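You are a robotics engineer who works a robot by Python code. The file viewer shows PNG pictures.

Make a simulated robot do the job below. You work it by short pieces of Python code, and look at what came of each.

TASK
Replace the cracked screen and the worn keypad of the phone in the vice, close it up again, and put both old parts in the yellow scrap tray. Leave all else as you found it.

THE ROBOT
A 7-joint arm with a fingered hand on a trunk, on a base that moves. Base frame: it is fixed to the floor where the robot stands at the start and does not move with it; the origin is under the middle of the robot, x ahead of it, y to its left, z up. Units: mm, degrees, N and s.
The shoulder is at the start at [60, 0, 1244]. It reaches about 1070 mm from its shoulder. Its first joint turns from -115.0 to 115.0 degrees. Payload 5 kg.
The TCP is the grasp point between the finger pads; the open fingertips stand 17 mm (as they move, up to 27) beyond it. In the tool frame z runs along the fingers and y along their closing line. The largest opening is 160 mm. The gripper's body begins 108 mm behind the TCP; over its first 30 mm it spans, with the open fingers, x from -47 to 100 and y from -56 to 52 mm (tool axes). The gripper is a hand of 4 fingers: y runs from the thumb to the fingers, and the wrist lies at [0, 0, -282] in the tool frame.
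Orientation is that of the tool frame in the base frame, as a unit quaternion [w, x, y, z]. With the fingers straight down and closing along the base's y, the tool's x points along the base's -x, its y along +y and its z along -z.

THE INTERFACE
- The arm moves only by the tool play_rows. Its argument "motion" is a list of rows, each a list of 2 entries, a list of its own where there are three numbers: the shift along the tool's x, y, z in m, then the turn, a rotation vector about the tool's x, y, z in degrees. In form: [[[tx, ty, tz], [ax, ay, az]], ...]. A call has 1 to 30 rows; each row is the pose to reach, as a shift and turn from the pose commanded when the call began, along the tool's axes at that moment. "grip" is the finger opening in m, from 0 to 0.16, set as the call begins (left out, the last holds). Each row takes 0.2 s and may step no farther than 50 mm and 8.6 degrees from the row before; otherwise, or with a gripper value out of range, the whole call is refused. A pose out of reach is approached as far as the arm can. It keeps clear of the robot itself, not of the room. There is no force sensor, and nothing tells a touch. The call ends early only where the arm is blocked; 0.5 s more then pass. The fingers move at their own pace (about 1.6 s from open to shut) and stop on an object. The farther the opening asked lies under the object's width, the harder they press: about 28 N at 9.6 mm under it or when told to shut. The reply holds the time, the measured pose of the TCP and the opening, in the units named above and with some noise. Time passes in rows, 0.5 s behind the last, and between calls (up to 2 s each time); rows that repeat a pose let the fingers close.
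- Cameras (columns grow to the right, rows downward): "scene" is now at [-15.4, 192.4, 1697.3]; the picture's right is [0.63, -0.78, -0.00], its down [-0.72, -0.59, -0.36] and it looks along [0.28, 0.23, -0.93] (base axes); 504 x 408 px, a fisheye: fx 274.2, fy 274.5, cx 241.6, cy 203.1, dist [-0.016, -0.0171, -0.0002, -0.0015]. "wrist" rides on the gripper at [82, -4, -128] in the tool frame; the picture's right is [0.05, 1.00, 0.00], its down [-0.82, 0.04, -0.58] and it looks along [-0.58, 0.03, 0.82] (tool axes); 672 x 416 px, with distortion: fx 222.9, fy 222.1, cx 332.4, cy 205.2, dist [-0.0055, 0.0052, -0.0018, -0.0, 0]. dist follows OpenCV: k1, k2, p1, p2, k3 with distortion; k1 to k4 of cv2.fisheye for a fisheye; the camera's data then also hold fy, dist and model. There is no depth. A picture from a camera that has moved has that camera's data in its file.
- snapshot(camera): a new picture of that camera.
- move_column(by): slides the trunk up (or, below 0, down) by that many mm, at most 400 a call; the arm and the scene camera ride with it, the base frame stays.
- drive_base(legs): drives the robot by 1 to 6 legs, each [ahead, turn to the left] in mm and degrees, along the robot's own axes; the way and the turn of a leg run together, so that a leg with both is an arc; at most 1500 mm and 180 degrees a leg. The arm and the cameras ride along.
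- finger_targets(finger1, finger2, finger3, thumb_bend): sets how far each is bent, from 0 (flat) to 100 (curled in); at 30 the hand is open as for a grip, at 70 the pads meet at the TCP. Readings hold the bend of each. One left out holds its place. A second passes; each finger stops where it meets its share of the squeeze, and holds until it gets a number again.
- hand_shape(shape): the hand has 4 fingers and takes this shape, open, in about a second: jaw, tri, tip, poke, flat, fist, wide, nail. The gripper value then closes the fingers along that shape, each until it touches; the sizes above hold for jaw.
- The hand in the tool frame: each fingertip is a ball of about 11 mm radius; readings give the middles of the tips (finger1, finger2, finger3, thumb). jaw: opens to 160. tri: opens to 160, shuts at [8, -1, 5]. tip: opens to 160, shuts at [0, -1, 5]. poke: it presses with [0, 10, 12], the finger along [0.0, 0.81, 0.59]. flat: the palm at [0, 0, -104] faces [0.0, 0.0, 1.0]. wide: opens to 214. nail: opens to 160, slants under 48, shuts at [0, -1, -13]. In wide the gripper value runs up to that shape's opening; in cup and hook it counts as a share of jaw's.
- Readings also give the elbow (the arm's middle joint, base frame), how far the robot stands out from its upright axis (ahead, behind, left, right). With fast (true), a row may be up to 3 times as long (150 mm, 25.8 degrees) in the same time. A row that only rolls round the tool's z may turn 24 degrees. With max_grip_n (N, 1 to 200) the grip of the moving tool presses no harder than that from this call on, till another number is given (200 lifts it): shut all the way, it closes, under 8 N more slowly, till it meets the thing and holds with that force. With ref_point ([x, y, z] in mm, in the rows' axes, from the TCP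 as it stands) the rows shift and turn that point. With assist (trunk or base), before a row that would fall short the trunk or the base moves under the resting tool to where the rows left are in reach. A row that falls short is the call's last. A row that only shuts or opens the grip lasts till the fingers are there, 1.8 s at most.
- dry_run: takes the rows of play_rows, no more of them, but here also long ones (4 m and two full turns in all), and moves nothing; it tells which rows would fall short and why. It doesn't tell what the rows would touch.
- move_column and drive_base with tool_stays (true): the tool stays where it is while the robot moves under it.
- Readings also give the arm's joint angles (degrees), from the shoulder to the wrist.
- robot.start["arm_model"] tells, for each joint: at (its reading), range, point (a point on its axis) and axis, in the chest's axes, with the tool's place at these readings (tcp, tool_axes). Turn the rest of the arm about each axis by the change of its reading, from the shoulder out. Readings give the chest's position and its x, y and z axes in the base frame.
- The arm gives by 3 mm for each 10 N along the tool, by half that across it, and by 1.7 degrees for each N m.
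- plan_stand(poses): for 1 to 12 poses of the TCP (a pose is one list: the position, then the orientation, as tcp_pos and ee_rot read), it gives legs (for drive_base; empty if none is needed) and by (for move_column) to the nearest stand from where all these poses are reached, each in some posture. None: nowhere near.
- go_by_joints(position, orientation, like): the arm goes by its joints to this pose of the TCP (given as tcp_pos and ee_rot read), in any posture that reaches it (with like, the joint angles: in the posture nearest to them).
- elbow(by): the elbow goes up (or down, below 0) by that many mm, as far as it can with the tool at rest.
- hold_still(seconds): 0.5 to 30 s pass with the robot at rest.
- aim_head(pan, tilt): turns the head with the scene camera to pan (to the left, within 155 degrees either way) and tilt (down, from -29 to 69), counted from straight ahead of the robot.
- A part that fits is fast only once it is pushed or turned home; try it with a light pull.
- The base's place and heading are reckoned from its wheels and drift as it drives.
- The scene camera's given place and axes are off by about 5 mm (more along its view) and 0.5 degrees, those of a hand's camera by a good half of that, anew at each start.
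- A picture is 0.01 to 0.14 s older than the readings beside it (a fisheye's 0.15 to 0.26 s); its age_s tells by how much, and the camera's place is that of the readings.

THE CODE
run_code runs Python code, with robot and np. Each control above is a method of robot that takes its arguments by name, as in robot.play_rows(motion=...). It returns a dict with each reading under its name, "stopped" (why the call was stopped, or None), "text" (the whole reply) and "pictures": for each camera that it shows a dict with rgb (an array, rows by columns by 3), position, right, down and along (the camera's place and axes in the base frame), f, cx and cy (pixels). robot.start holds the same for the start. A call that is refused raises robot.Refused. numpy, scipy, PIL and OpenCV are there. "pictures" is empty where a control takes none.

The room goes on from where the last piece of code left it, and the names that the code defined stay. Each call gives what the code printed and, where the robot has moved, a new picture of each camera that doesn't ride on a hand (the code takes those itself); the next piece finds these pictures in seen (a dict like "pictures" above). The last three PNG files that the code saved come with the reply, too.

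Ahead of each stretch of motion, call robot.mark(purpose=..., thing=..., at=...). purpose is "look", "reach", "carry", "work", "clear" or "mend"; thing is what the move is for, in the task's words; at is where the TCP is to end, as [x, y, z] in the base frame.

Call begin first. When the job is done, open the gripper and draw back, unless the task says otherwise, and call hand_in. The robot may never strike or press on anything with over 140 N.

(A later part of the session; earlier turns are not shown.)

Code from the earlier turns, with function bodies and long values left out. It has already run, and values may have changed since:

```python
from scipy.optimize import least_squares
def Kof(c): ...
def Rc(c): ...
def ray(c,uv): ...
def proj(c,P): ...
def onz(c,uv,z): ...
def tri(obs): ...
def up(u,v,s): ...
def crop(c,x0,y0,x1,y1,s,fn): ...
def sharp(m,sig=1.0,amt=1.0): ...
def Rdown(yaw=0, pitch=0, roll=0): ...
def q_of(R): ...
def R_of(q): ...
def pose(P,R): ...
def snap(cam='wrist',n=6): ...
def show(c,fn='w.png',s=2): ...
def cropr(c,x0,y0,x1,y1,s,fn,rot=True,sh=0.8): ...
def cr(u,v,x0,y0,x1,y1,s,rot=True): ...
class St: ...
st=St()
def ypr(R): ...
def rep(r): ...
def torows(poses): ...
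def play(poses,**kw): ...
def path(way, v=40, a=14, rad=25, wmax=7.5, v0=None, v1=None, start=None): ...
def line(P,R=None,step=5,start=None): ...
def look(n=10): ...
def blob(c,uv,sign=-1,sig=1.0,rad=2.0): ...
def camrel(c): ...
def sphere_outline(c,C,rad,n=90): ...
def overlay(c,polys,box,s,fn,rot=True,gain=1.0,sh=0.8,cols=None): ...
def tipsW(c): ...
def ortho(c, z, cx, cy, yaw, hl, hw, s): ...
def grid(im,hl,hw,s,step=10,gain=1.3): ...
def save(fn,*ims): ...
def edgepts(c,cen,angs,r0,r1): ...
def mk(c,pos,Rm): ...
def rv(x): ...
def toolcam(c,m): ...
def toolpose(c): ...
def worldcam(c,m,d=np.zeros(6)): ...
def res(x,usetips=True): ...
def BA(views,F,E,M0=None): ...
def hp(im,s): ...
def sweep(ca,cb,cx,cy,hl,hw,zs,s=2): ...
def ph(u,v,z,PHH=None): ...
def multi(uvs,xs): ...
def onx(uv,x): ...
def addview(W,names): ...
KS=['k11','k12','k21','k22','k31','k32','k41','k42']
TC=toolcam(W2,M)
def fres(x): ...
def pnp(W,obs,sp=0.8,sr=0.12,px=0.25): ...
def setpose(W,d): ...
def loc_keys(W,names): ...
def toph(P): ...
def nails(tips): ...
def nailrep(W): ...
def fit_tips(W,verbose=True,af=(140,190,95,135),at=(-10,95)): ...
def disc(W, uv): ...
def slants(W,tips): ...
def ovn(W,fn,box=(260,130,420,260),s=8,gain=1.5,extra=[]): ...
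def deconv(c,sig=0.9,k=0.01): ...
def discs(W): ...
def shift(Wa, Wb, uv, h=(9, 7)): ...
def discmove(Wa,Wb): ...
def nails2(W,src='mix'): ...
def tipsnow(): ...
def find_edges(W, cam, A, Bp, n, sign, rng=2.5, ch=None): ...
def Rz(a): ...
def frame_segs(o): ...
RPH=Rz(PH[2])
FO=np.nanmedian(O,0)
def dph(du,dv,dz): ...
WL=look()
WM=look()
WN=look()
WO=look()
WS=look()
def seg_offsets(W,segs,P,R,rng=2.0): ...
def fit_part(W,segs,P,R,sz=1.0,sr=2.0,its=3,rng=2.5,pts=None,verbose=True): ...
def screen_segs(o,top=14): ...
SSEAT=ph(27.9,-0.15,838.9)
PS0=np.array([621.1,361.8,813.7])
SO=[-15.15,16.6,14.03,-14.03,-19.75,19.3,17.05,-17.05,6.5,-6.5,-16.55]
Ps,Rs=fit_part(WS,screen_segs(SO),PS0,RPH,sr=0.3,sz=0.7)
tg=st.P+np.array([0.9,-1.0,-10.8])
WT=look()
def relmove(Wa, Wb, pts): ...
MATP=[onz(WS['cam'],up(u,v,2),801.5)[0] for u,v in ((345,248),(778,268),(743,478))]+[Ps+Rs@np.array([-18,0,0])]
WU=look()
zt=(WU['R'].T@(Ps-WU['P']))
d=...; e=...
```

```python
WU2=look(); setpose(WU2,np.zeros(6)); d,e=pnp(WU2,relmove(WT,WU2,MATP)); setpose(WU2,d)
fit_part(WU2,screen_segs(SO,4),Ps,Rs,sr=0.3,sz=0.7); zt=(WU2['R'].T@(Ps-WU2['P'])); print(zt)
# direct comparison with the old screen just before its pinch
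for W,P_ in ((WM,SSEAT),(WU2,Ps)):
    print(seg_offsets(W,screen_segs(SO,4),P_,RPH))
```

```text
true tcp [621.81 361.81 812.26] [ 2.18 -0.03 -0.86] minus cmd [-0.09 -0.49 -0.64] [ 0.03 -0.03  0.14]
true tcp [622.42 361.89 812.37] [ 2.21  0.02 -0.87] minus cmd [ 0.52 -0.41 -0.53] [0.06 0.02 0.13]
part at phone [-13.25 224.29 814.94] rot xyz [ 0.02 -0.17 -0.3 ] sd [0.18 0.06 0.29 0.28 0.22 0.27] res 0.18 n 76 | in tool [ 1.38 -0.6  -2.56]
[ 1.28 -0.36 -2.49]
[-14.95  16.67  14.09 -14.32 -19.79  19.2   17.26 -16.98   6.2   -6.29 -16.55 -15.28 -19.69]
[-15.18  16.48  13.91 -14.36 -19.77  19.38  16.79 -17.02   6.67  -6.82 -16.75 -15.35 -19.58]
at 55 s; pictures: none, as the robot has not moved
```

```python
P1=st.P+[0,0,-0.7]
r=play([(P1,st.R)]*3,grip=0.0,max_grip_n=8)
WV=look(); setpose(WV,np.zeros(6)); d,e=pnp(WV,relmove(WU2,WV,MATP[:3])); setpose(WV,d); nails2(WV)
Pv,Rv=fit_part(WV,screen_segs(SO,-2),Ps,Rs,sr=1,sz=0.7)
ovn(WV,'a.png',box=(230,110,420,260),s=7,gain=1.3,extra=WV['polys'])
```

```text
t 56.6 tcp [623.  361.2 812.3] ypr [ 2.29 -0.13 -0.8 ] | cmd [621.9 362.3 812.2] [ 2.15 -0.   -1.  ] gap 24.8 stop None
  tips [[29.9, 101.9, 0.8], [-0.2, 21.7, -12.3], [-30.2, 101.8, 0.6], [-0.4, -26.9, -14.3]] bend [21.0, 70.0, 21.0, 53.0] chest z 1242.0 q [-8.2, 47.4, -0.7, 123.0, -4.0, 11.6, -59.3]
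true tcp [623.13 360.71 811.96] [ 2.28 -0.09 -0.77] minus cmd [ 1.23 -1.59 -0.24] [ 0.13 -0.09  0.23]
true tcp [623.51 361.41 811.78] [ 2.14 -0.05 -0.71] minus cmd [ 1.61 -0.89 -0.42] [-0.01 -0.05  0.29]
centres [  0.    21.62 -11.84] [  0.   -26.8  -14.42] nails tool [ 0.   16.62 -1.49] [  0.   -20.8   -1.62]
   nails phone [-10.75 240.96 813.06] [-10.85 203.54 813.66]
part at phone [-12.45 222.81 815.23] rot xyz [ 0.38 -0.4  -0.21] sd [0.24 0.09 0.4  0.78 0.35 0.49] res 0.18 n 68 | in tool [ 1.65 -1.55 -3.43]
at 57 s; pictures: scene, a.png
```

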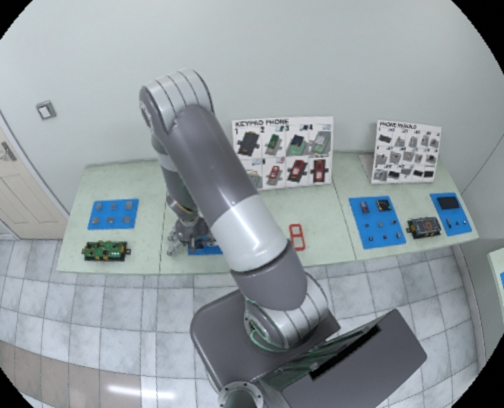

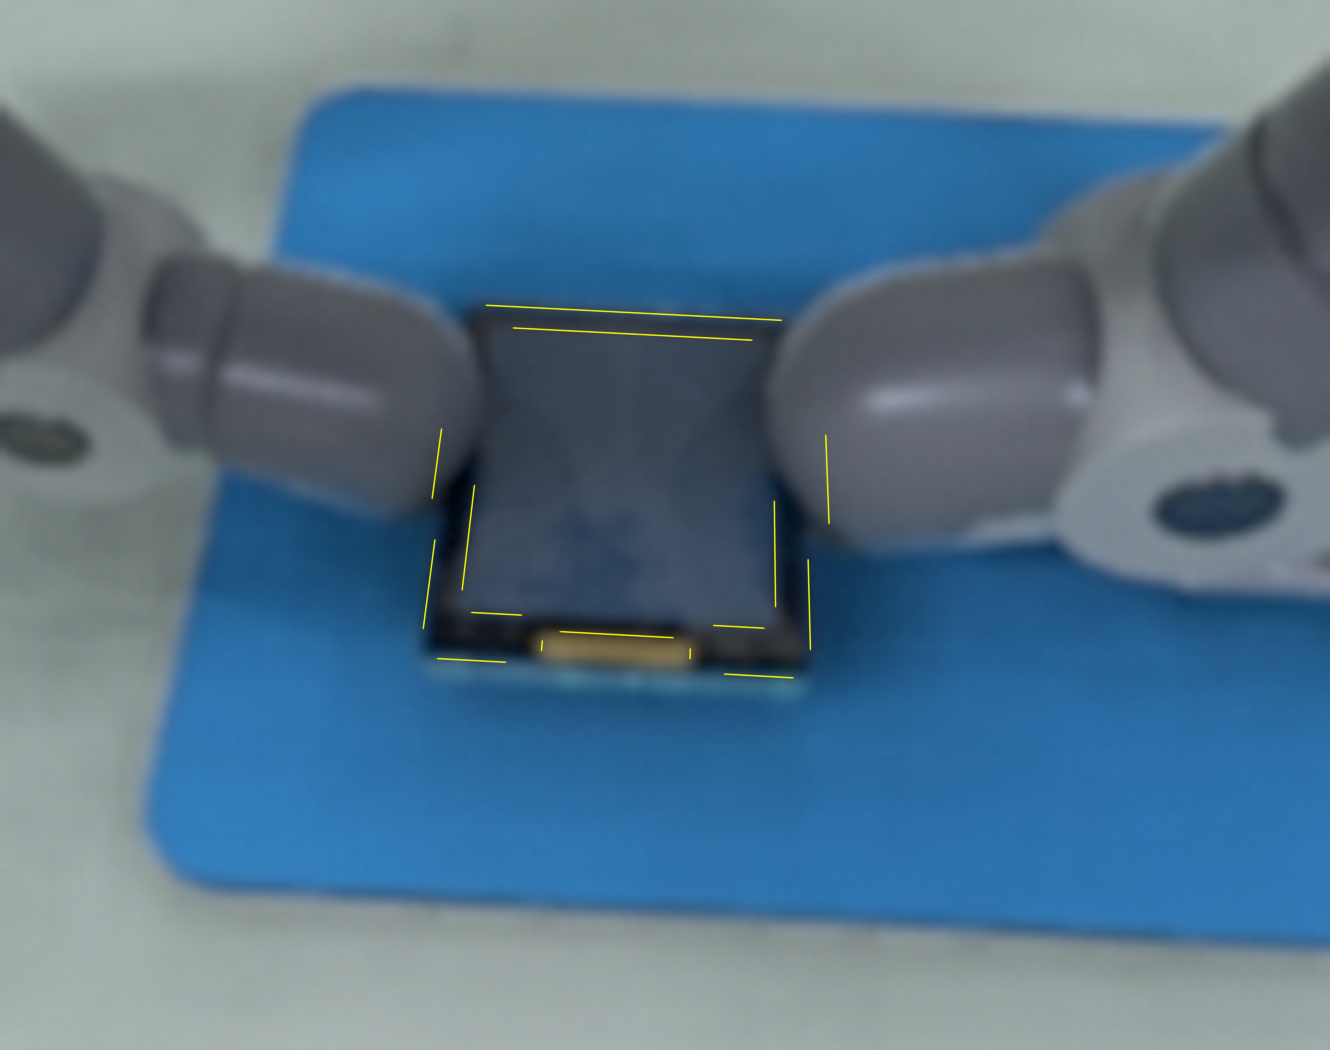

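```python
ST=(WV['R'].T@(Pv-WV['P']),WV['R'].T@Rv)
RS=Rdown(2.25,0,-1.0)
tg=SSEAT+[0,0,9]-RS@ST[0]+np.array([0,0.8,0])
print(tg)
robot.mark(purpose='carry',thing='new screen',at=list(tg-[0,0,9]))
P0=st.P.copy()
r=play([(P0+[0,0,z],st.R) for z in (1.5,4,8,14)])
WW=look(); setpose(WW,np.zeros(6)); Pw,Rw=fit_part(WW,screen_segs(SO,-2),WW['P']+WW['R']@ST[0],WW['R']@ST[1],sr=1,sz=0.7)
held=np.abs(WW['rgb'][160:205,312:352].astype(float)-WV['rgb'][160:205,312:352]).mean(); print(held)
if held<7 and st.last['finger_gap']>21:
    r=play(path([(P0+[0,0,52],None),(tg+[0,0,22],RS),(tg,RS)],v=36,a=11,rad=25))
    WX=look(); loc_keys(WX,KS); nails2(WX)
    Px,Rx=fit_part(WX,screen_segs(SO,-2),WX['P']+WX['R']@ST[0],WX['R']@ST[1],sr=1,sz=0.7)
    ovn(WX,'a.png',extra=WX['polys'])
else: ovn(WW,'a.png')
```

```text
[672.77 141.03 844.44]
t 57.8 tcp [621.4 360.2 826.5] ypr [ 2.18 -0.13 -0.91] | cmd [621.9 362.3 826.2] [ 2.15 -0.   -1.  ] gap 24.8 stop None
  tips [[29.9, 97.5, 4.3], [-0.2, 21.7, -12.3], [-29.7, 96.1, 3.8], [-0.4, -26.9, -14.3]] bend [24.0, 70.0, 26.0, 53.0] chest z 1241.9 q [-8.3, 45.2, -0.8, 123.9, -4.5, 13.2, -59.6]
true tcp [621.66 360.23 826.3 ] [ 2.18 -0.11 -0.93] minus cmd [-0.24 -2.07  0.1 ] [ 0.03 -0.11  0.07]
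part at phone [-14.27 221.72 829.6 ] rot xyz [ 0.11 -0.4  -0.27] sd [0.24 0.09 0.39 0.75 0.35 0.49] res 0.2 n 68 | in tool [ 1.58 -1.55 -3.27]
3.4214814814814813
t 60.5 tcp [673.4 140.8 844.9] ypr [ 2.18 -0.03 -1.37] | cmd [672.77 141.03 844.44] [ 2.25 -0.   -1.  ] gap 24.8 stop None
  tips [[29.9, 97.5, 4.3], [-0.2, 21.7, -12.3], [-29.7, 96.1, 3.8], [-0.4, -26.9, -14.3]] bend [24.0, 70.0, 26.0, 53.0] chest z 1244.6 q [25.2, 41.8, 0.8, 128.3, -13.2, 11.8, -82.6]
rms 0.1
true tcp [673.56 140.27 844.28] [ 2.14 -0.08 -1.28] minus cmd [ 0.79 -0.76 -0.17] [-0.11 -0.08 -0.28]
centres [  0.    21.97 -12.02] [  0.  -26.9 -14.3] nails tool [ 0.   16.97 -1.67] [  0.  -20.9  -1.5]
   nails phone [ 30.39  18.36 845.57] [ 30.29 -19.51 846.24]
part at phone [ 28.23  -0.04 848.88] rot xyz [-0.3  -0.38 -0.25] sd [0.28 0.09 0.47 0.72 0.39 0.47] res 0.19 n 66 | in tool [ 2.12 -1.5  -4.57]
at 60 s; pictures: scene, a.png
```

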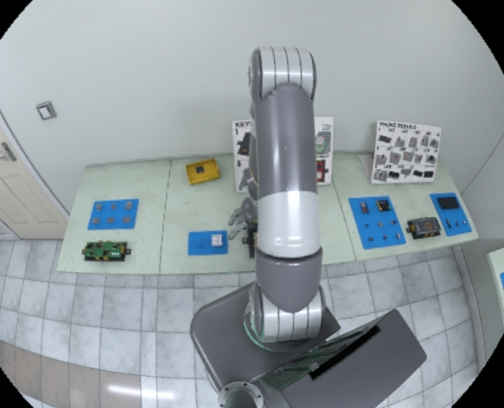

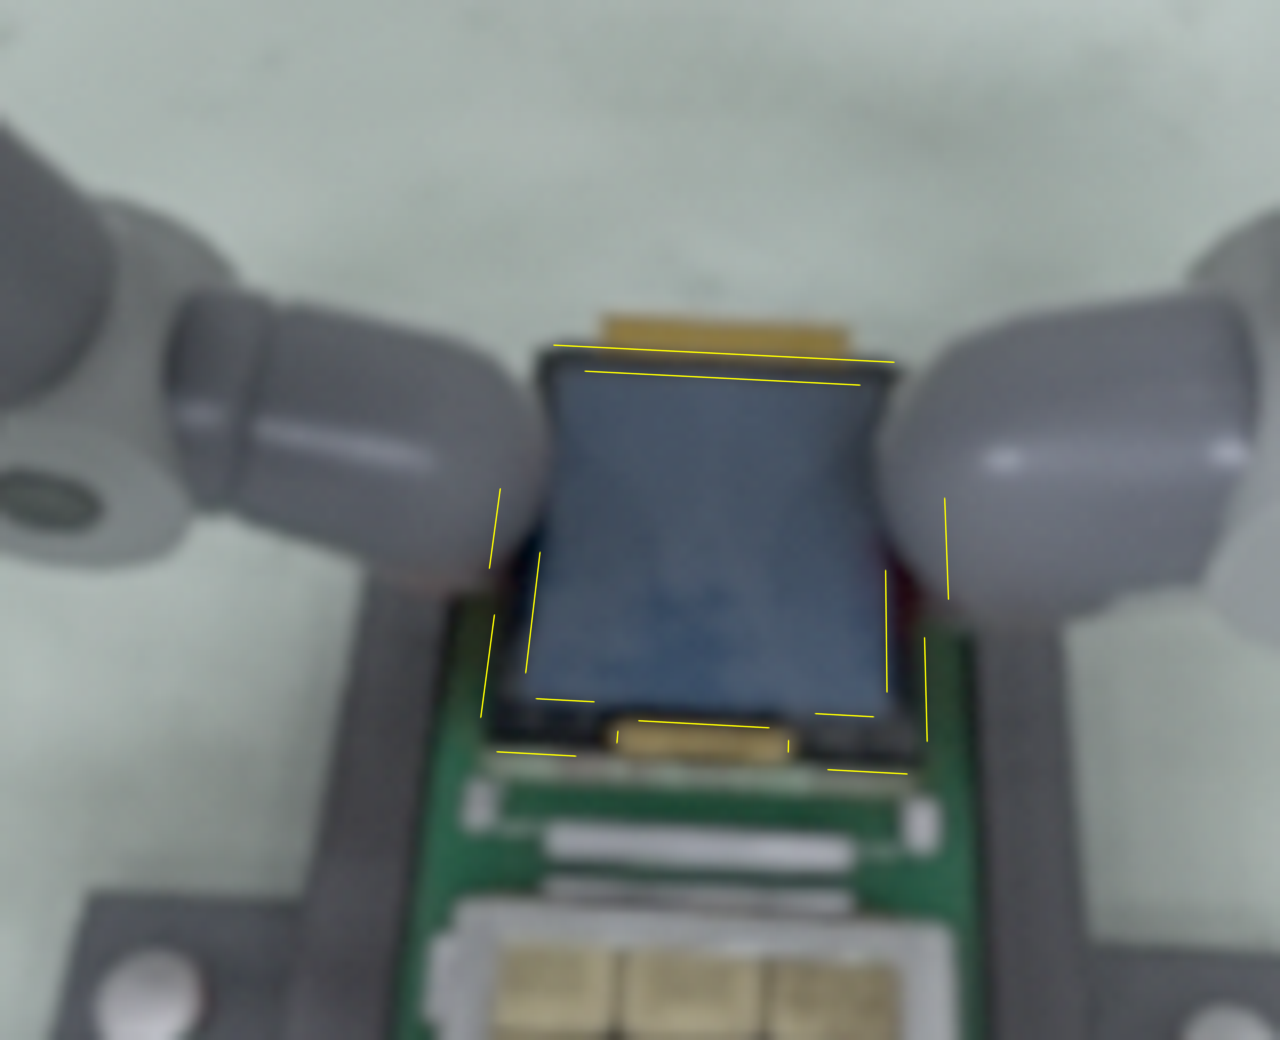

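```python
ST=(np.array([1.5,-1.52,-3.4]),ST[1])
def ray_fix(W,P,ztool):
    # slide the fitted point along its line of sight to a given tool depth
    q=W['R'].T@(P-W['P']); c0=TC['position']; q=c0+(q-c0)*(ztool-c0[2])/(q[2]-c0[2]); return q,toph(W['P']+W['R']@q)
P0=st.P.copy()
r=play([(P0+dph(-0.4,0,-2.3),st.R),(P0+dph(-0.6,-0.05,-4.5),st.R),(P0+dph(-0.6,-0.1,-6.0),st.R),(P0+dph(-0.6,-0.1,-6.3),st.R)])
WY=look(); loc_keys(WY,KS)
Px,Rx=fit_part(WY,screen_segs(SO,-2),WY['P']+WY['R']@ST[0],WY['R']@ST[1],sr=1,sz=0.5); print(ray_fix(WY,Px,-3.4))
ovn(WY,'a.png',extra=WY['polys'])
```

```text
t 61.4 tcp [672.8 141.2 838.4] ypr [ 2.29 -0.03 -1.37] | cmd [672.18 140.9  838.14] [ 2.25 -0.   -1.  ] gap 23.8 stop None
  tips [[29.4, 94.1, 3.4], [0.4, 23.3, -10.8], [-29.2, 94.6, 3.8], [-0.5, -26.3, -14.4]] bend [27.0, 69.0, 27.0, 53.0] chest z 1244.6 q [25.0, 42.7, 0.5, 128.2, -13.1, 10.8, -82.2]
rms 0.06
true tcp [672.05 140.16 837.87] [ 2.2  -0.07 -1.33] minus cmd [-0.13 -0.74 -0.27] [-0.05 -0.07 -0.33]
part at phone [ 27.16   0.95 841.39] rot xyz [-2.46 -0.07  0.31] sd [0.23 0.11 0.38 0.88 0.34 0.52] res 0.18 n 68 | in tool [ 1.67 -0.44 -3.51]
(array([ 1.6 , -0.43, -3.4 ]), array([ 27.23,   0.95, 841.28]))
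Traceback (most recent call last):
  File "code61", line 10, in <module>
    ovn(WY,'a.png',extra=WY['polys'])
    ~~~^^^^^^^^^^^^^^^^^^^^^^^^^^^^^^
  File "code32", line 12, in ovn
    f,t=W['nl']
        ~^^^^^^
KeyError: 'nl'
at 61 s; pictures: scene
```

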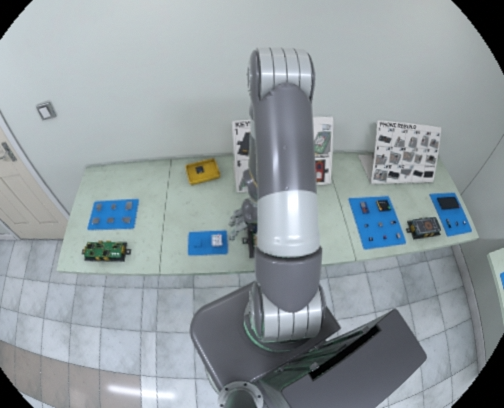

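```python
WY2=look(); loc_keys(WY2,KS); nails2(WY2); discmove(WX,WY); discmove(WY,WY2)
Px,Rx=fit_part(WY2,screen_segs(SO,-2),Px,Rx,sr=1.5,sz=0.5); print(ray_fix(WY2,Px,-3.2))
overlay(WY2,WY2['polys'],(280,150,395,240),11,'a.png',gain=1.4)
overlay(WN,[],(280,150,395,240),11,'b.png',gain=1.4)
```

```text
rms 0.06
true tcp [672.05 140.16 837.9 ] [ 2.19 -0.07 -1.33] minus cmd [-0.13 -0.75 -0.24] [-0.06 -0.07 -0.33]
centres [  0.    22.78 -10.94] [  0.   -26.24 -13.92] nails tool [ 0.   17.78 -0.59] [  0.   -20.24  -1.12]
   nails phone [ 28.86  19.1  838.08] [ 28.79 -18.91 839.49]
   finger disc [ 10.7   46.97 -20.03] moved [0.   0.37 0.56]
   thumb disc [ 13.16 -49.63 -20.73] moved [ 0.    0.66 -0.22]
   finger disc [ 10.7   47.37 -19.52] moved [ 0.  0. -0.]
   thumb disc [ 13.16 -48.9  -20.93] moved [ 0. -0.  0.]
part at phone [ 27.06   0.93 841.59] rot xyz [-2.67  0.06  0.23] sd [0.23 0.1  0.39 0.8  0.35 0.49] res 0.19 n 68 | in tool [ 1.77 -0.46 -3.68]
(array([ 1.47, -0.45, -3.2 ]), array([ 27.36,   0.93, 841.11]))
at 61 s; pictures: a.png, b.png
```

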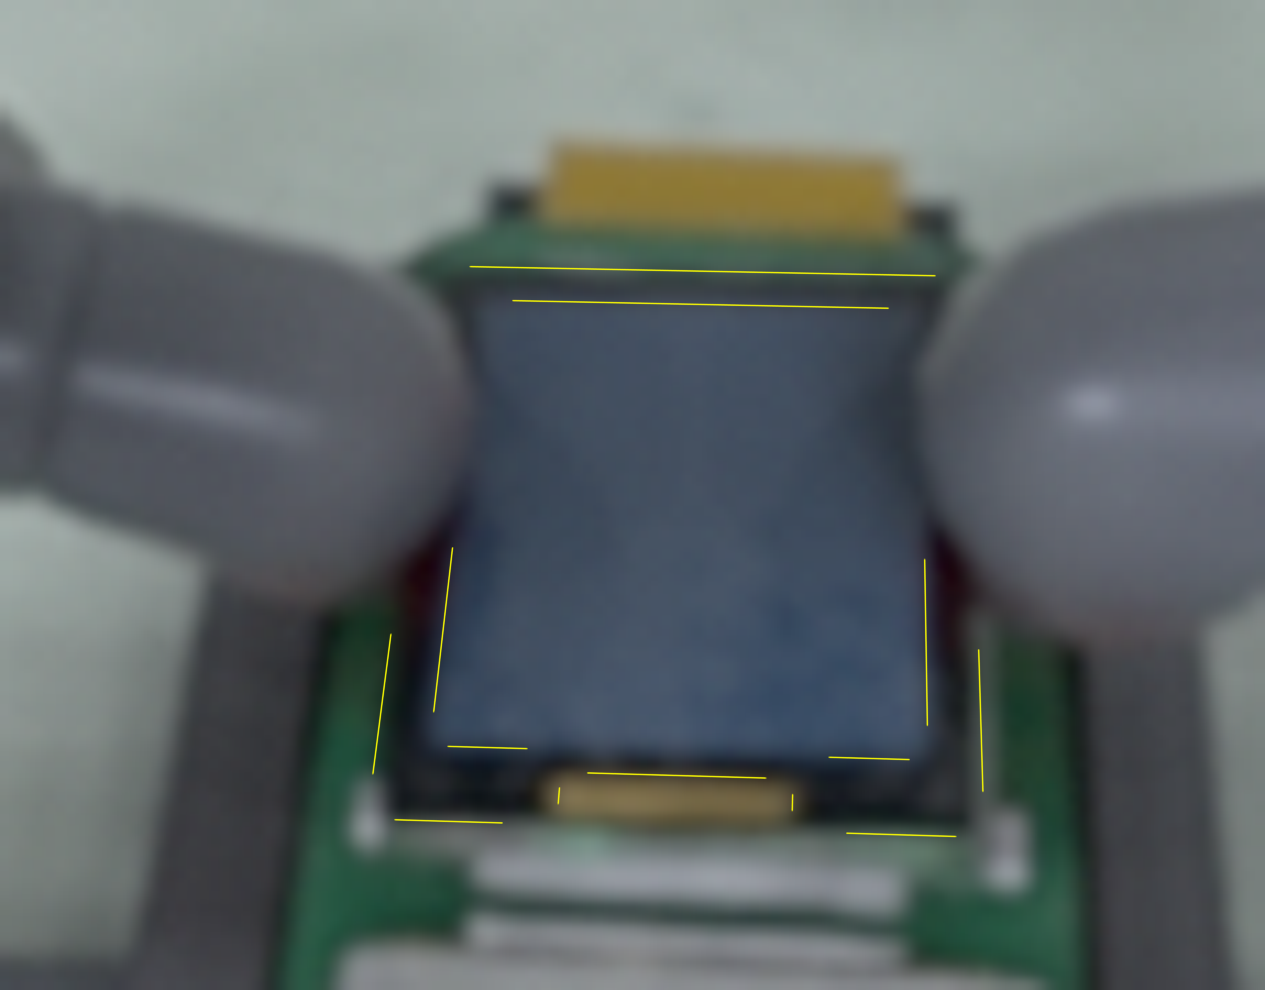

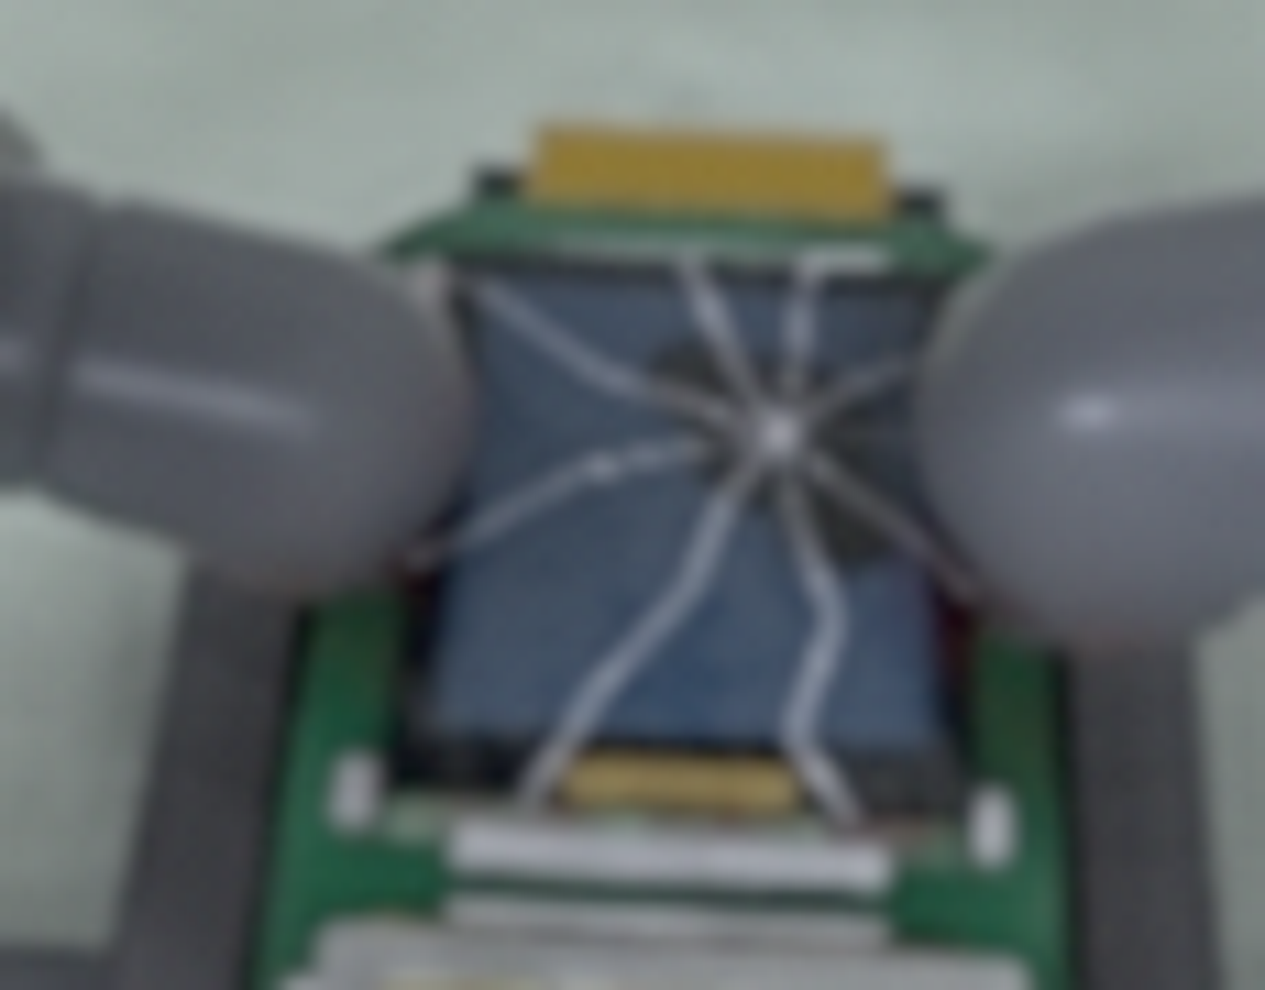

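```python
ST=(np.array([1.5,-0.45,-3.3]),WY2['R'].T@Rx)
r=play([(st.P+dph(0.3,-0.8,0.0),Rdown(2.15,0,0.6))]*2)
WZ=look(); loc_keys(WZ,KS); nails2(WZ); discmove(WY2,WZ)
Px,Rx=fit_part(WZ,screen_segs(SO,-2),WZ['P']+WZ['R']@ST[0],WZ['R']@ST[1],sr=1.5,sz=0.5); print(ray_fix(WZ,Px,-3.3))
overlay(WZ,WZ['polys'],(280,150,395,240),11,'a.png',gain=1.4)
```

```text
t 62.1 tcp [672.9 140.  836.7] ypr [2.29 0.01 0.34] | cmd [672.51 140.12 838.14] [ 2.15 -0.    0.6 ] gap 24.0 stop None
  tips [[29.4, 94.1, 3.4], [0.4, 23.3, -10.8], [-30.3, 94.5, 5.2], [-0.5, -26.3, -14.4]] bend [27.0, 69.0, 27.0, 53.0] chest z 1244.6 q [28.8, 42.7, 3.2, 128.2, -13.3, 10.7, -83.9]
rms 0.09
true tcp [672.94 139.92 837.46] [2.25 0.02 0.38] minus cmd [ 0.43 -0.2  -0.68] [ 0.1   0.02 -0.22]
centres [  0.    22.71 -10.63] [  0.   -26.24 -14.  ] nails tool [ 0.   17.71 -0.28] [  0.   -20.24  -1.2 ]
   nails phone [ 29.72  18.73 837.86] [ 29.69 -19.22 838.53]
   finger disc [ 10.7   47.32 -19.54] moved [ 0.   -0.04  0.07]
   thumb disc [ 13.16 -48.9  -20.93] moved [ 0.   -0.04 -0.04]
part at phone [ 28.05   0.52 840.95] rot xyz [-1.07 -0.26  0.41] sd [0.23 0.1  0.38 0.8  0.35 0.48] res 0.18 n 67 | in tool [ 1.66 -0.48 -3.49]
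(array([ 1.54, -0.48, -3.3 ]), array([ 28.16,   0.53, 840.76]))
at 62 s; pictures: scene, a.png
```

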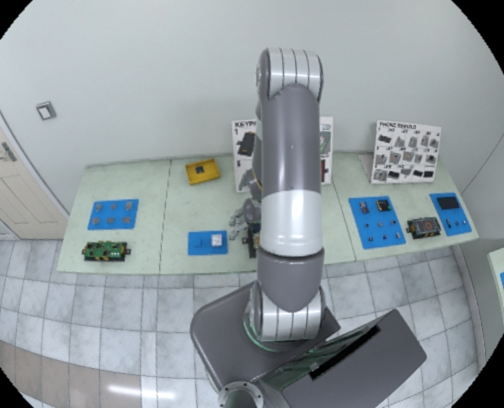

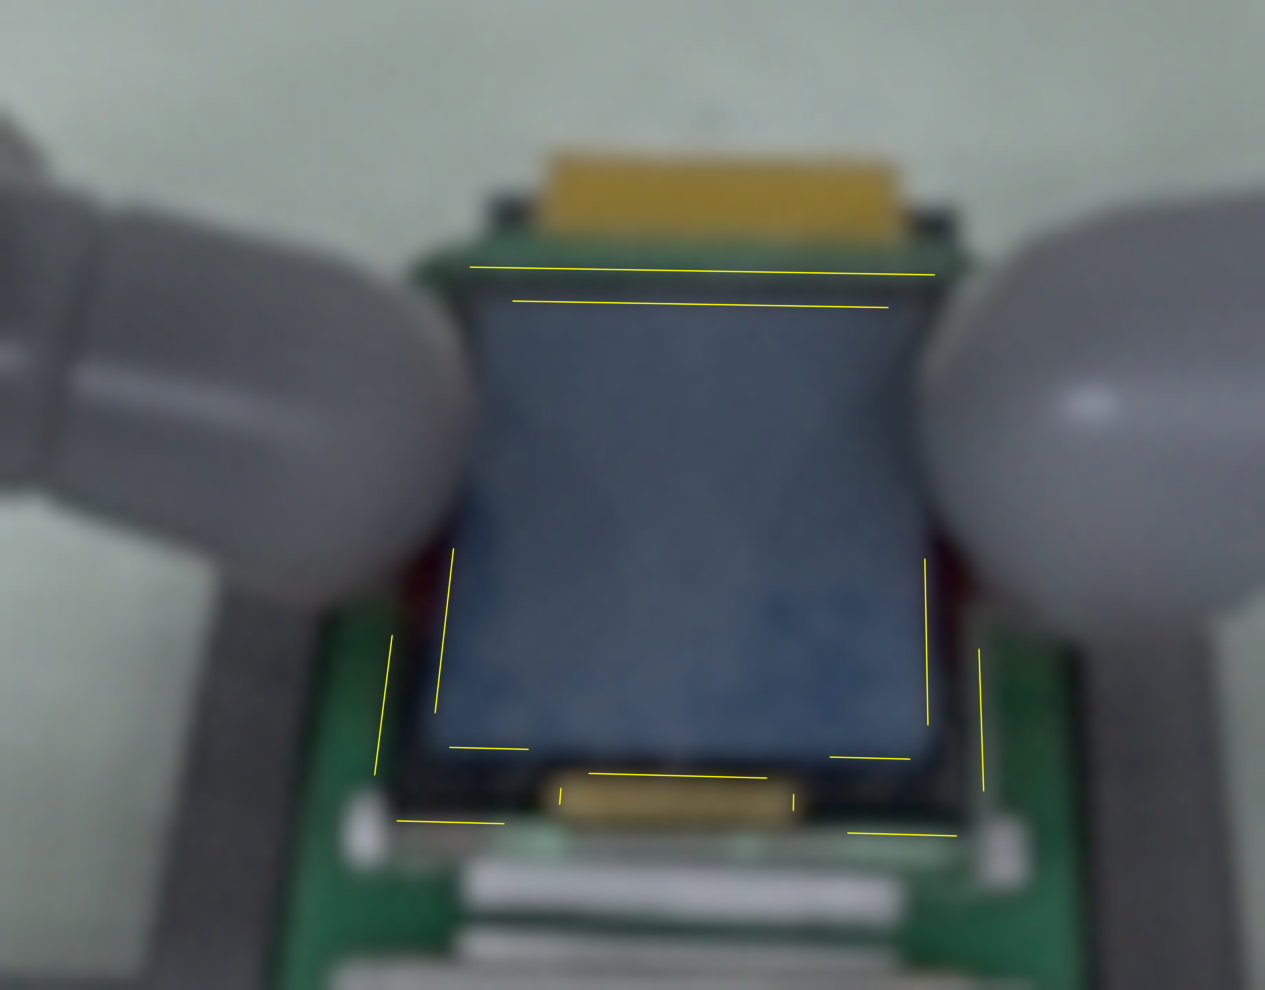

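```python
P0=st.P.copy()
r=play([(P0+dph(0,-0.6,-0.2),st.R),(P0+dph(0,-0.65,-1.0),st.R),(P0+dph(0,-0.65,-2.0),st.R),(P0+dph(0,-0.65,-2.9),st.R)])
V1=look(); loc_keys(V1,KS); nails2(V1); discmove(WZ,V1)
Px,Rx=fit_part(V1,screen_segs(SO,-2),V1['P']+V1['R']@ST[0],V1['R']@ST[1],sr=1.5,sz=0.7); print(ray_fix(V1,Px,-3.3))
overlay(V1,V1['polys'],(280,150,395,240),11,'a.png',gain=1.4)
```

```text
t 63.1 tcp [673.  138.1 834.7] ypr [2.29 0.01 0.46] | cmd [672.54 139.47 835.24] [ 2.15 -0.    0.6 ] gap 24.5 stop None
  tips [[29.4, 94.1, 3.4], [0.4, 23.3, -10.8], [-30.3, 94.5, 5.2], [-0.5, -26.3, -14.4]] bend [27.0, 69.0, 27.0, 53.0] chest z 1244.7 q [29.0, 43.0, 3.2, 128.1, -13.3, 10.5, -84.0]
rms 0.1
true tcp [672.96 138.48 835.71] [2.23 0.01 0.5 ] minus cmd [ 0.42 -0.99  0.47] [ 0.08  0.01 -0.1 ]
centres [  0.    22.75 -10.98] [  0.   -26.25 -13.96] nails tool [ 0.   17.75 -0.63] [  0.   -20.25  -1.16]
   nails phone [ 29.68  17.33 836.5 ] [ 29.64 -20.67 836.7 ]
   finger disc [ 10.7   47.23 -19.49] moved [ 0.    0.07 -0.08]
   thumb disc [ 13.16 -48.9  -20.93] moved [ 0.   -0.01 -0.02]
part at phone [ 27.91  -0.93 839.39] rot xyz [-1.92 -0.18  0.13] sd [0.31 0.1  0.52 0.82 0.43 0.48] res 0.19 n 67 | in tool [ 1.76 -0.49 -3.68]
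(array([ 1.52, -0.47, -3.3 ]), array([ 28.15,  -0.92, 839.01]))
at 63 s; pictures: scene, a.png
```

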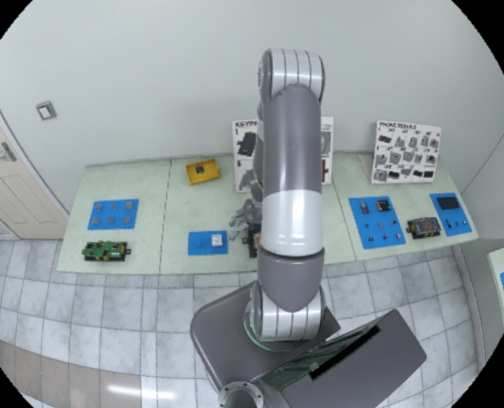

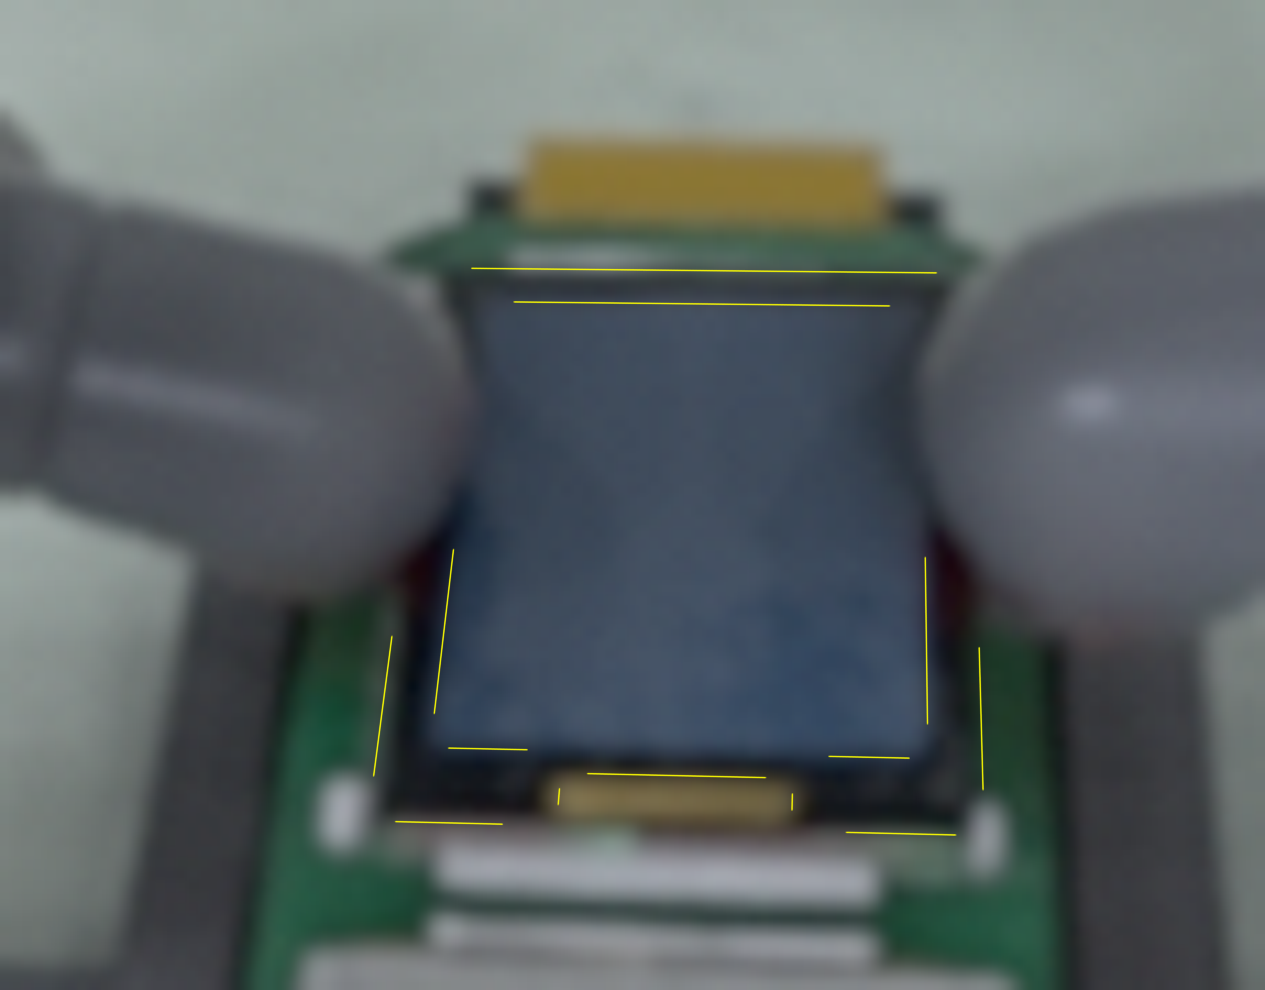

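```python
P0=st.P.copy()
r=play([(P0+dph(0,0.45,0),st.R),(P0+dph(0,0.5,-0.7),st.R),(P0+dph(0,0.5,-1.5),st.R)])
V2=look(); loc_keys(V2,KS); nails2(V2); discmove(V1,V2)
Px,Rx=fit_part(V2,screen_segs(SO,-2),Px,Rx,sr=1.5,sz=0.7); print(ray_fix(V2,Px,V2['P'][2]-838.9))
overlay(V2,V2['polys'],(280,150,395,240),11,'a.png',gain=1.4)
```

```text
t 63.9 tcp [672.6 138.6 834.3] ypr [2.29 0.12 0.34] | cmd [672.52 139.97 833.74] [ 2.15 -0.    0.6 ] gap 25.1 stop None
  tips [[29.4, 94.1, 3.4], [0.4, 23.3, -10.8], [-30.3, 94.5, 5.2], [-0.2, -26.2, -14.7]] bend [27.0, 69.0, 27.0, 53.0] chest z 1244.6 q [28.7, 43.0, 3.0, 128.2, -13.3, 10.3, -83.8]
rms 0.09
true tcp [672.54 139.01 835.36] [2.24 0.08 0.42] minus cmd [ 0.02 -0.95  1.62] [ 0.09  0.08 -0.18]
centres [  0.   23.3 -10.8] [  0.   -26.18 -14.41] nails tool [ 0.   18.3  -0.45] [  0.   -20.18  -1.61]
   nails phone [ 29.29  18.43 835.95] [ 29.24 -20.05 836.82]
   finger disc [ 10.7   47.32 -19.54] moved [ 0.   -0.07 -0.13]
   thumb disc [ 13.16 -48.92 -20.96] moved [ 0.   -0.32 -0.06]
part at phone [ 27.01  -0.75 840.02] rot xyz [-2.26  0.46 -0.13] sd [0.29 0.1  0.48 0.76 0.39 0.44] res 0.19 n 68 | in tool [ 2.25 -0.86 -4.67]
(array([ 1.54, -0.83, -3.54]), array([ 27.72,  -0.72, 838.89]))
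at 64 s; pictures: scene, a.png
```

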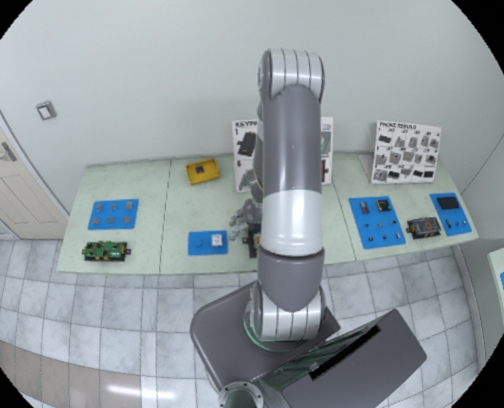

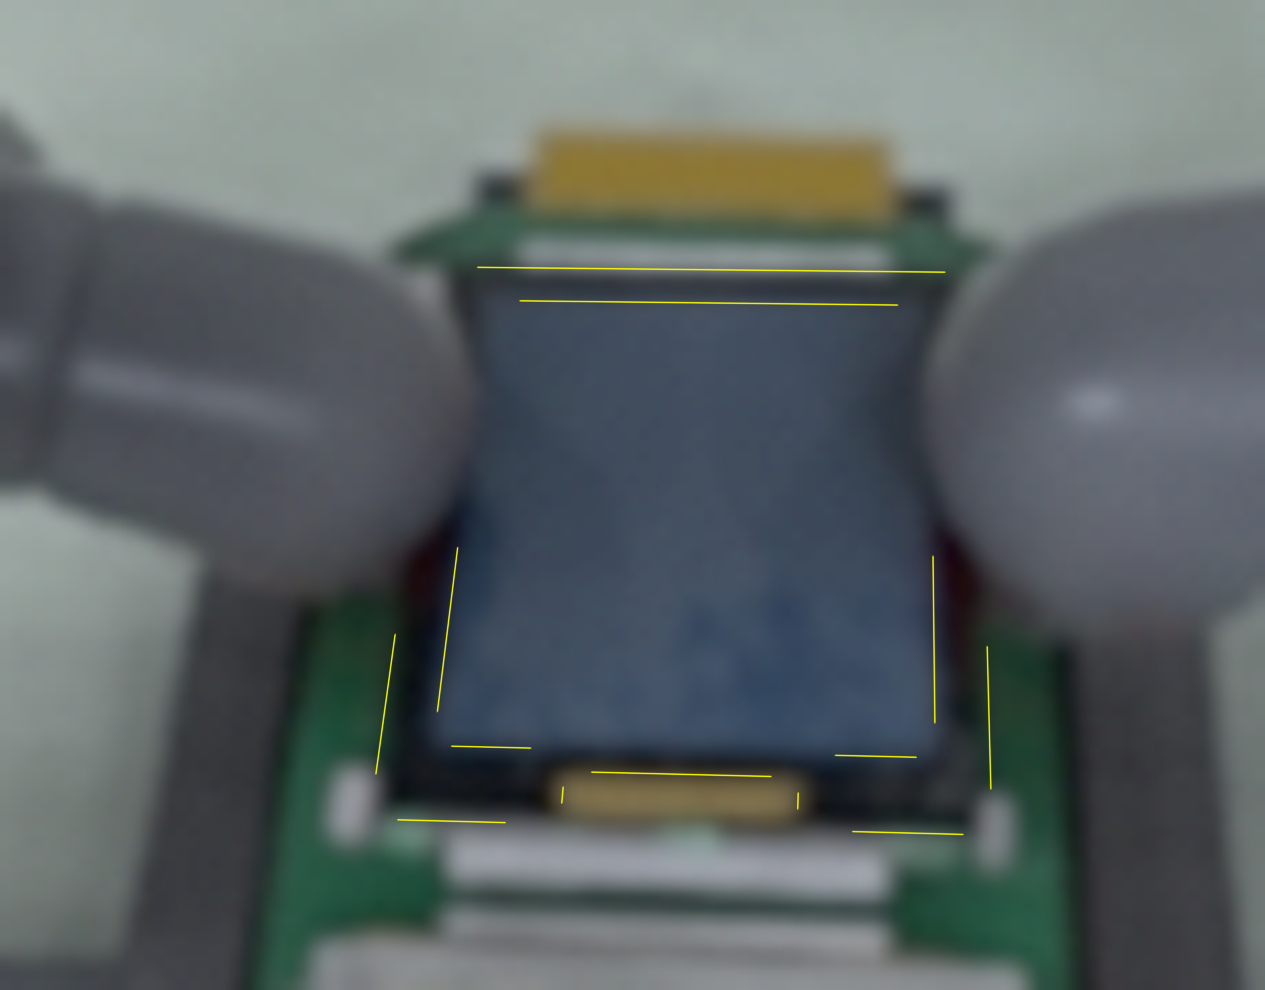

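```python
robot.mark(purpose='work',thing='new screen',at=list(st.P+dph(0,1.3,0)))
P0=st.P.copy()
r=play([(P0+dph(0,0.6,0.7),st.R),(P0+dph(0,1.3,0.7),st.R),(P0+dph(0,1.5,0.3),st.R),(P0+dph(0,1.3,-0.4),st.R)])
V3=look(); loc_keys(V3,KS); nails2(V3); discmove(V2,V3)
Px,Rx=fit_part(V3,screen_segs(SO,-2),SSEAT,RPH,sr=1.5,sz=0.7); print(ray_fix(V3,Px,V3['P'][2]-838.9))
overlay(V3,V3['polys'],(280,150,395,240),11,'a.png',gain=1.4)
```

```text
t 64.9 tcp [672.3 140.9 834.8] ypr [2.29 0.12 0.34] | cmd [672.46 141.27 833.34] [ 2.15 -0.    0.6 ] gap 25.8 stop None
  tips [[29.4, 94.1, 3.4], [0.3, 21.8, -12.5], [-30.3, 94.5, 5.2], [-0.3, -27.2, -13.4]] bend [27.0, 70.0, 27.0, 53.0] chest z 1244.7 q [28.5, 43.2, 3.0, 128.0, -13.2, 10.2, -83.6]
rms 0.07
true tcp [672.49 140.28 834.66] [2.2  0.07 0.36] minus cmd [ 0.03 -0.99  1.32] [ 0.05  0.07 -0.24]
centres [  0.    21.81 -12.33] [  0.   -27.01 -13.5 ] nails tool [ 0.   16.81 -1.98] [  0.   -21.01  -0.7 ]
   nails phone [ 29.3   18.2  836.75] [ 29.24 -19.6  835.23]
   finger disc [ 10.7   47.26 -19.55] moved [ 0.   -0.29 -0.32]
   thumb disc [ 13.16 -49.16 -20.93] moved [ 0.   -0.5  -0.06]
part at phone [ 27.17  -0.12 839.67] rot xyz [ 0.07  0.38 -0.21] sd [0.25 0.09 0.42 0.91 0.36 0.56] res 0.16 n 68 | in tool [ 2.1  -1.49 -5.02]
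(array([ 1.61, -1.48, -4.24]), array([ 27.66,  -0.1 , 838.89]))
at 65 s; pictures: scene, a.png
```

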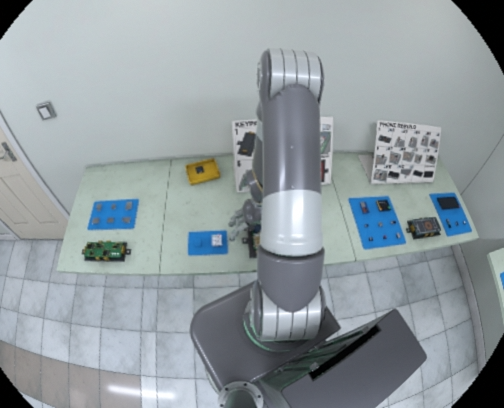

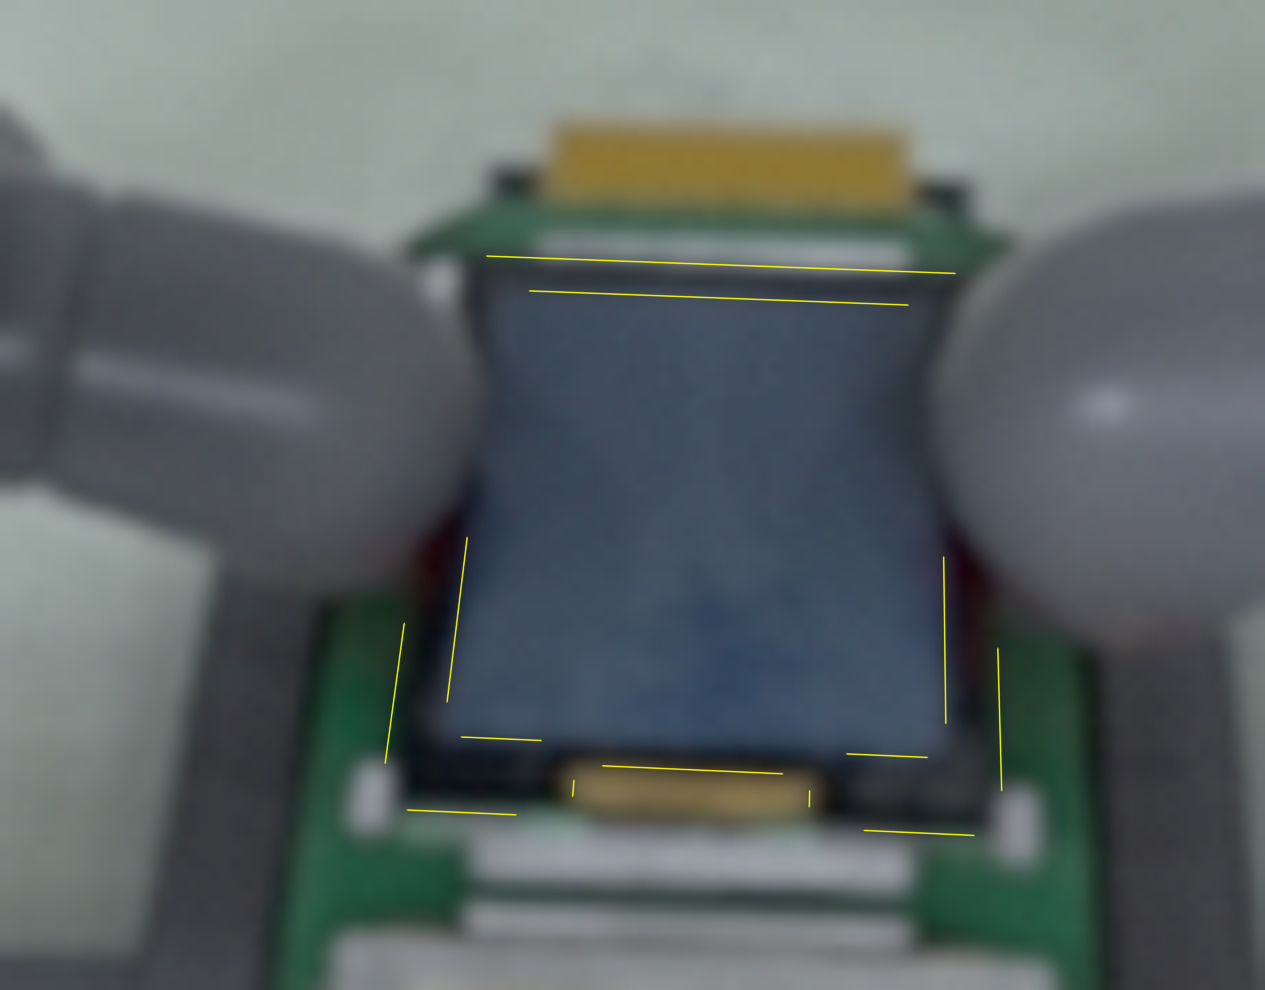

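```python
robot.mark(purpose='clear',thing='new screen',at=list(st.P+[0,0,14]))
r=play([(st.P,st.R)],grip=0.0325)
P0=st.P.copy()
tg=np.array([622.3,137.3,838.0]); RG=Rdown(2.15,0,-1.0)
robot.mark(purpose='reach',thing='metal frame over the screen',at=list(tg))
r=play(path([(P0+[0,0,16],None),(P0+[-8,-0.5,18],Rdown(2.15,0,0))],v=9,a=5,rad=5,v1=5))
V4=look(); loc_keys(V4,KS)
Px,Rx=fit_part(V4,screen_segs(SO,4),SSEAT,RPH,sr=1.5,sz=1); 
Pf,Rf=fit_part(V4,frame_segs(FO),ph(-21.0,-0.45,842.7),RPH,sz=0.3,sr=0.5)
overlay(V4,[],(280,100,395,230),9,'a.png',gain=1.3)
save('b.png',*[grid(ortho(c['cam'],838.9,*ph(28,0,0)[:2],2.3,28,26,12),28,26,12,step=5) for c in (V4,WL)])
```

```text
t 66.2 tcp [672.6 140.  832.5] ypr [2.29 0.01 0.46] | cmd [672.46 141.27 833.34] [ 2.15 -0.    0.6 ] gap 33.3 stop None
  tips [[30.3, 96.7, 2.8], [0.2, 25.9, -11.1], [-30.4, 96.2, 3.9], [0.5, -30.4, -15.6]] bend [26.0, 67.0, 26.0, 50.0] chest z 1244.6 q [28.6, 43.5, 3.0, 128.0, -13.2, 10.1, -83.6]
t 67.5 tcp [664.7 139.  851.2] ypr [2.29 0.   0.11] | cmd [664.46 140.77 851.34] [ 2.15 -0.    0.  ] gap 32.6 stop None
  tips [[30.0, 123.6, -14.0], [0.2, 27.7, -12.6], [-30.0, 122.0, -12.9], [-0.4, -29.9, -14.1]] bend [3.0, 67.0, 3.0, 52.0] chest z 1244.6 q [28.0, 40.1, 2.8, 130.3, -13.6, 11.4, -83.4]
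rms 0.08
true tcp [664.39 139.77 851.67] [2.22 0.03 0.07] minus cmd [-0.07 -0.99  0.33] [0.07 0.03 0.07]
part at phone [ 27.41   0.01 839.12] rot xyz [ 0.22  0.35 -0.08] sd [0.23 0.06 0.39 0.73 0.33 0.39] res 0.1 n 76 | in tool [-6.24 -1.22 12.56]
part at phone [-21.92  -0.35 846.57] rot xyz [-1.36  3.7  -0.49] sd [0.09 0.05 0.37 1.08 0.58 0.25] res 0.35 n 73 | in tool [43.07 -1.64  5.08]
at 67 s; pictures: scene, a.png, b.png
```

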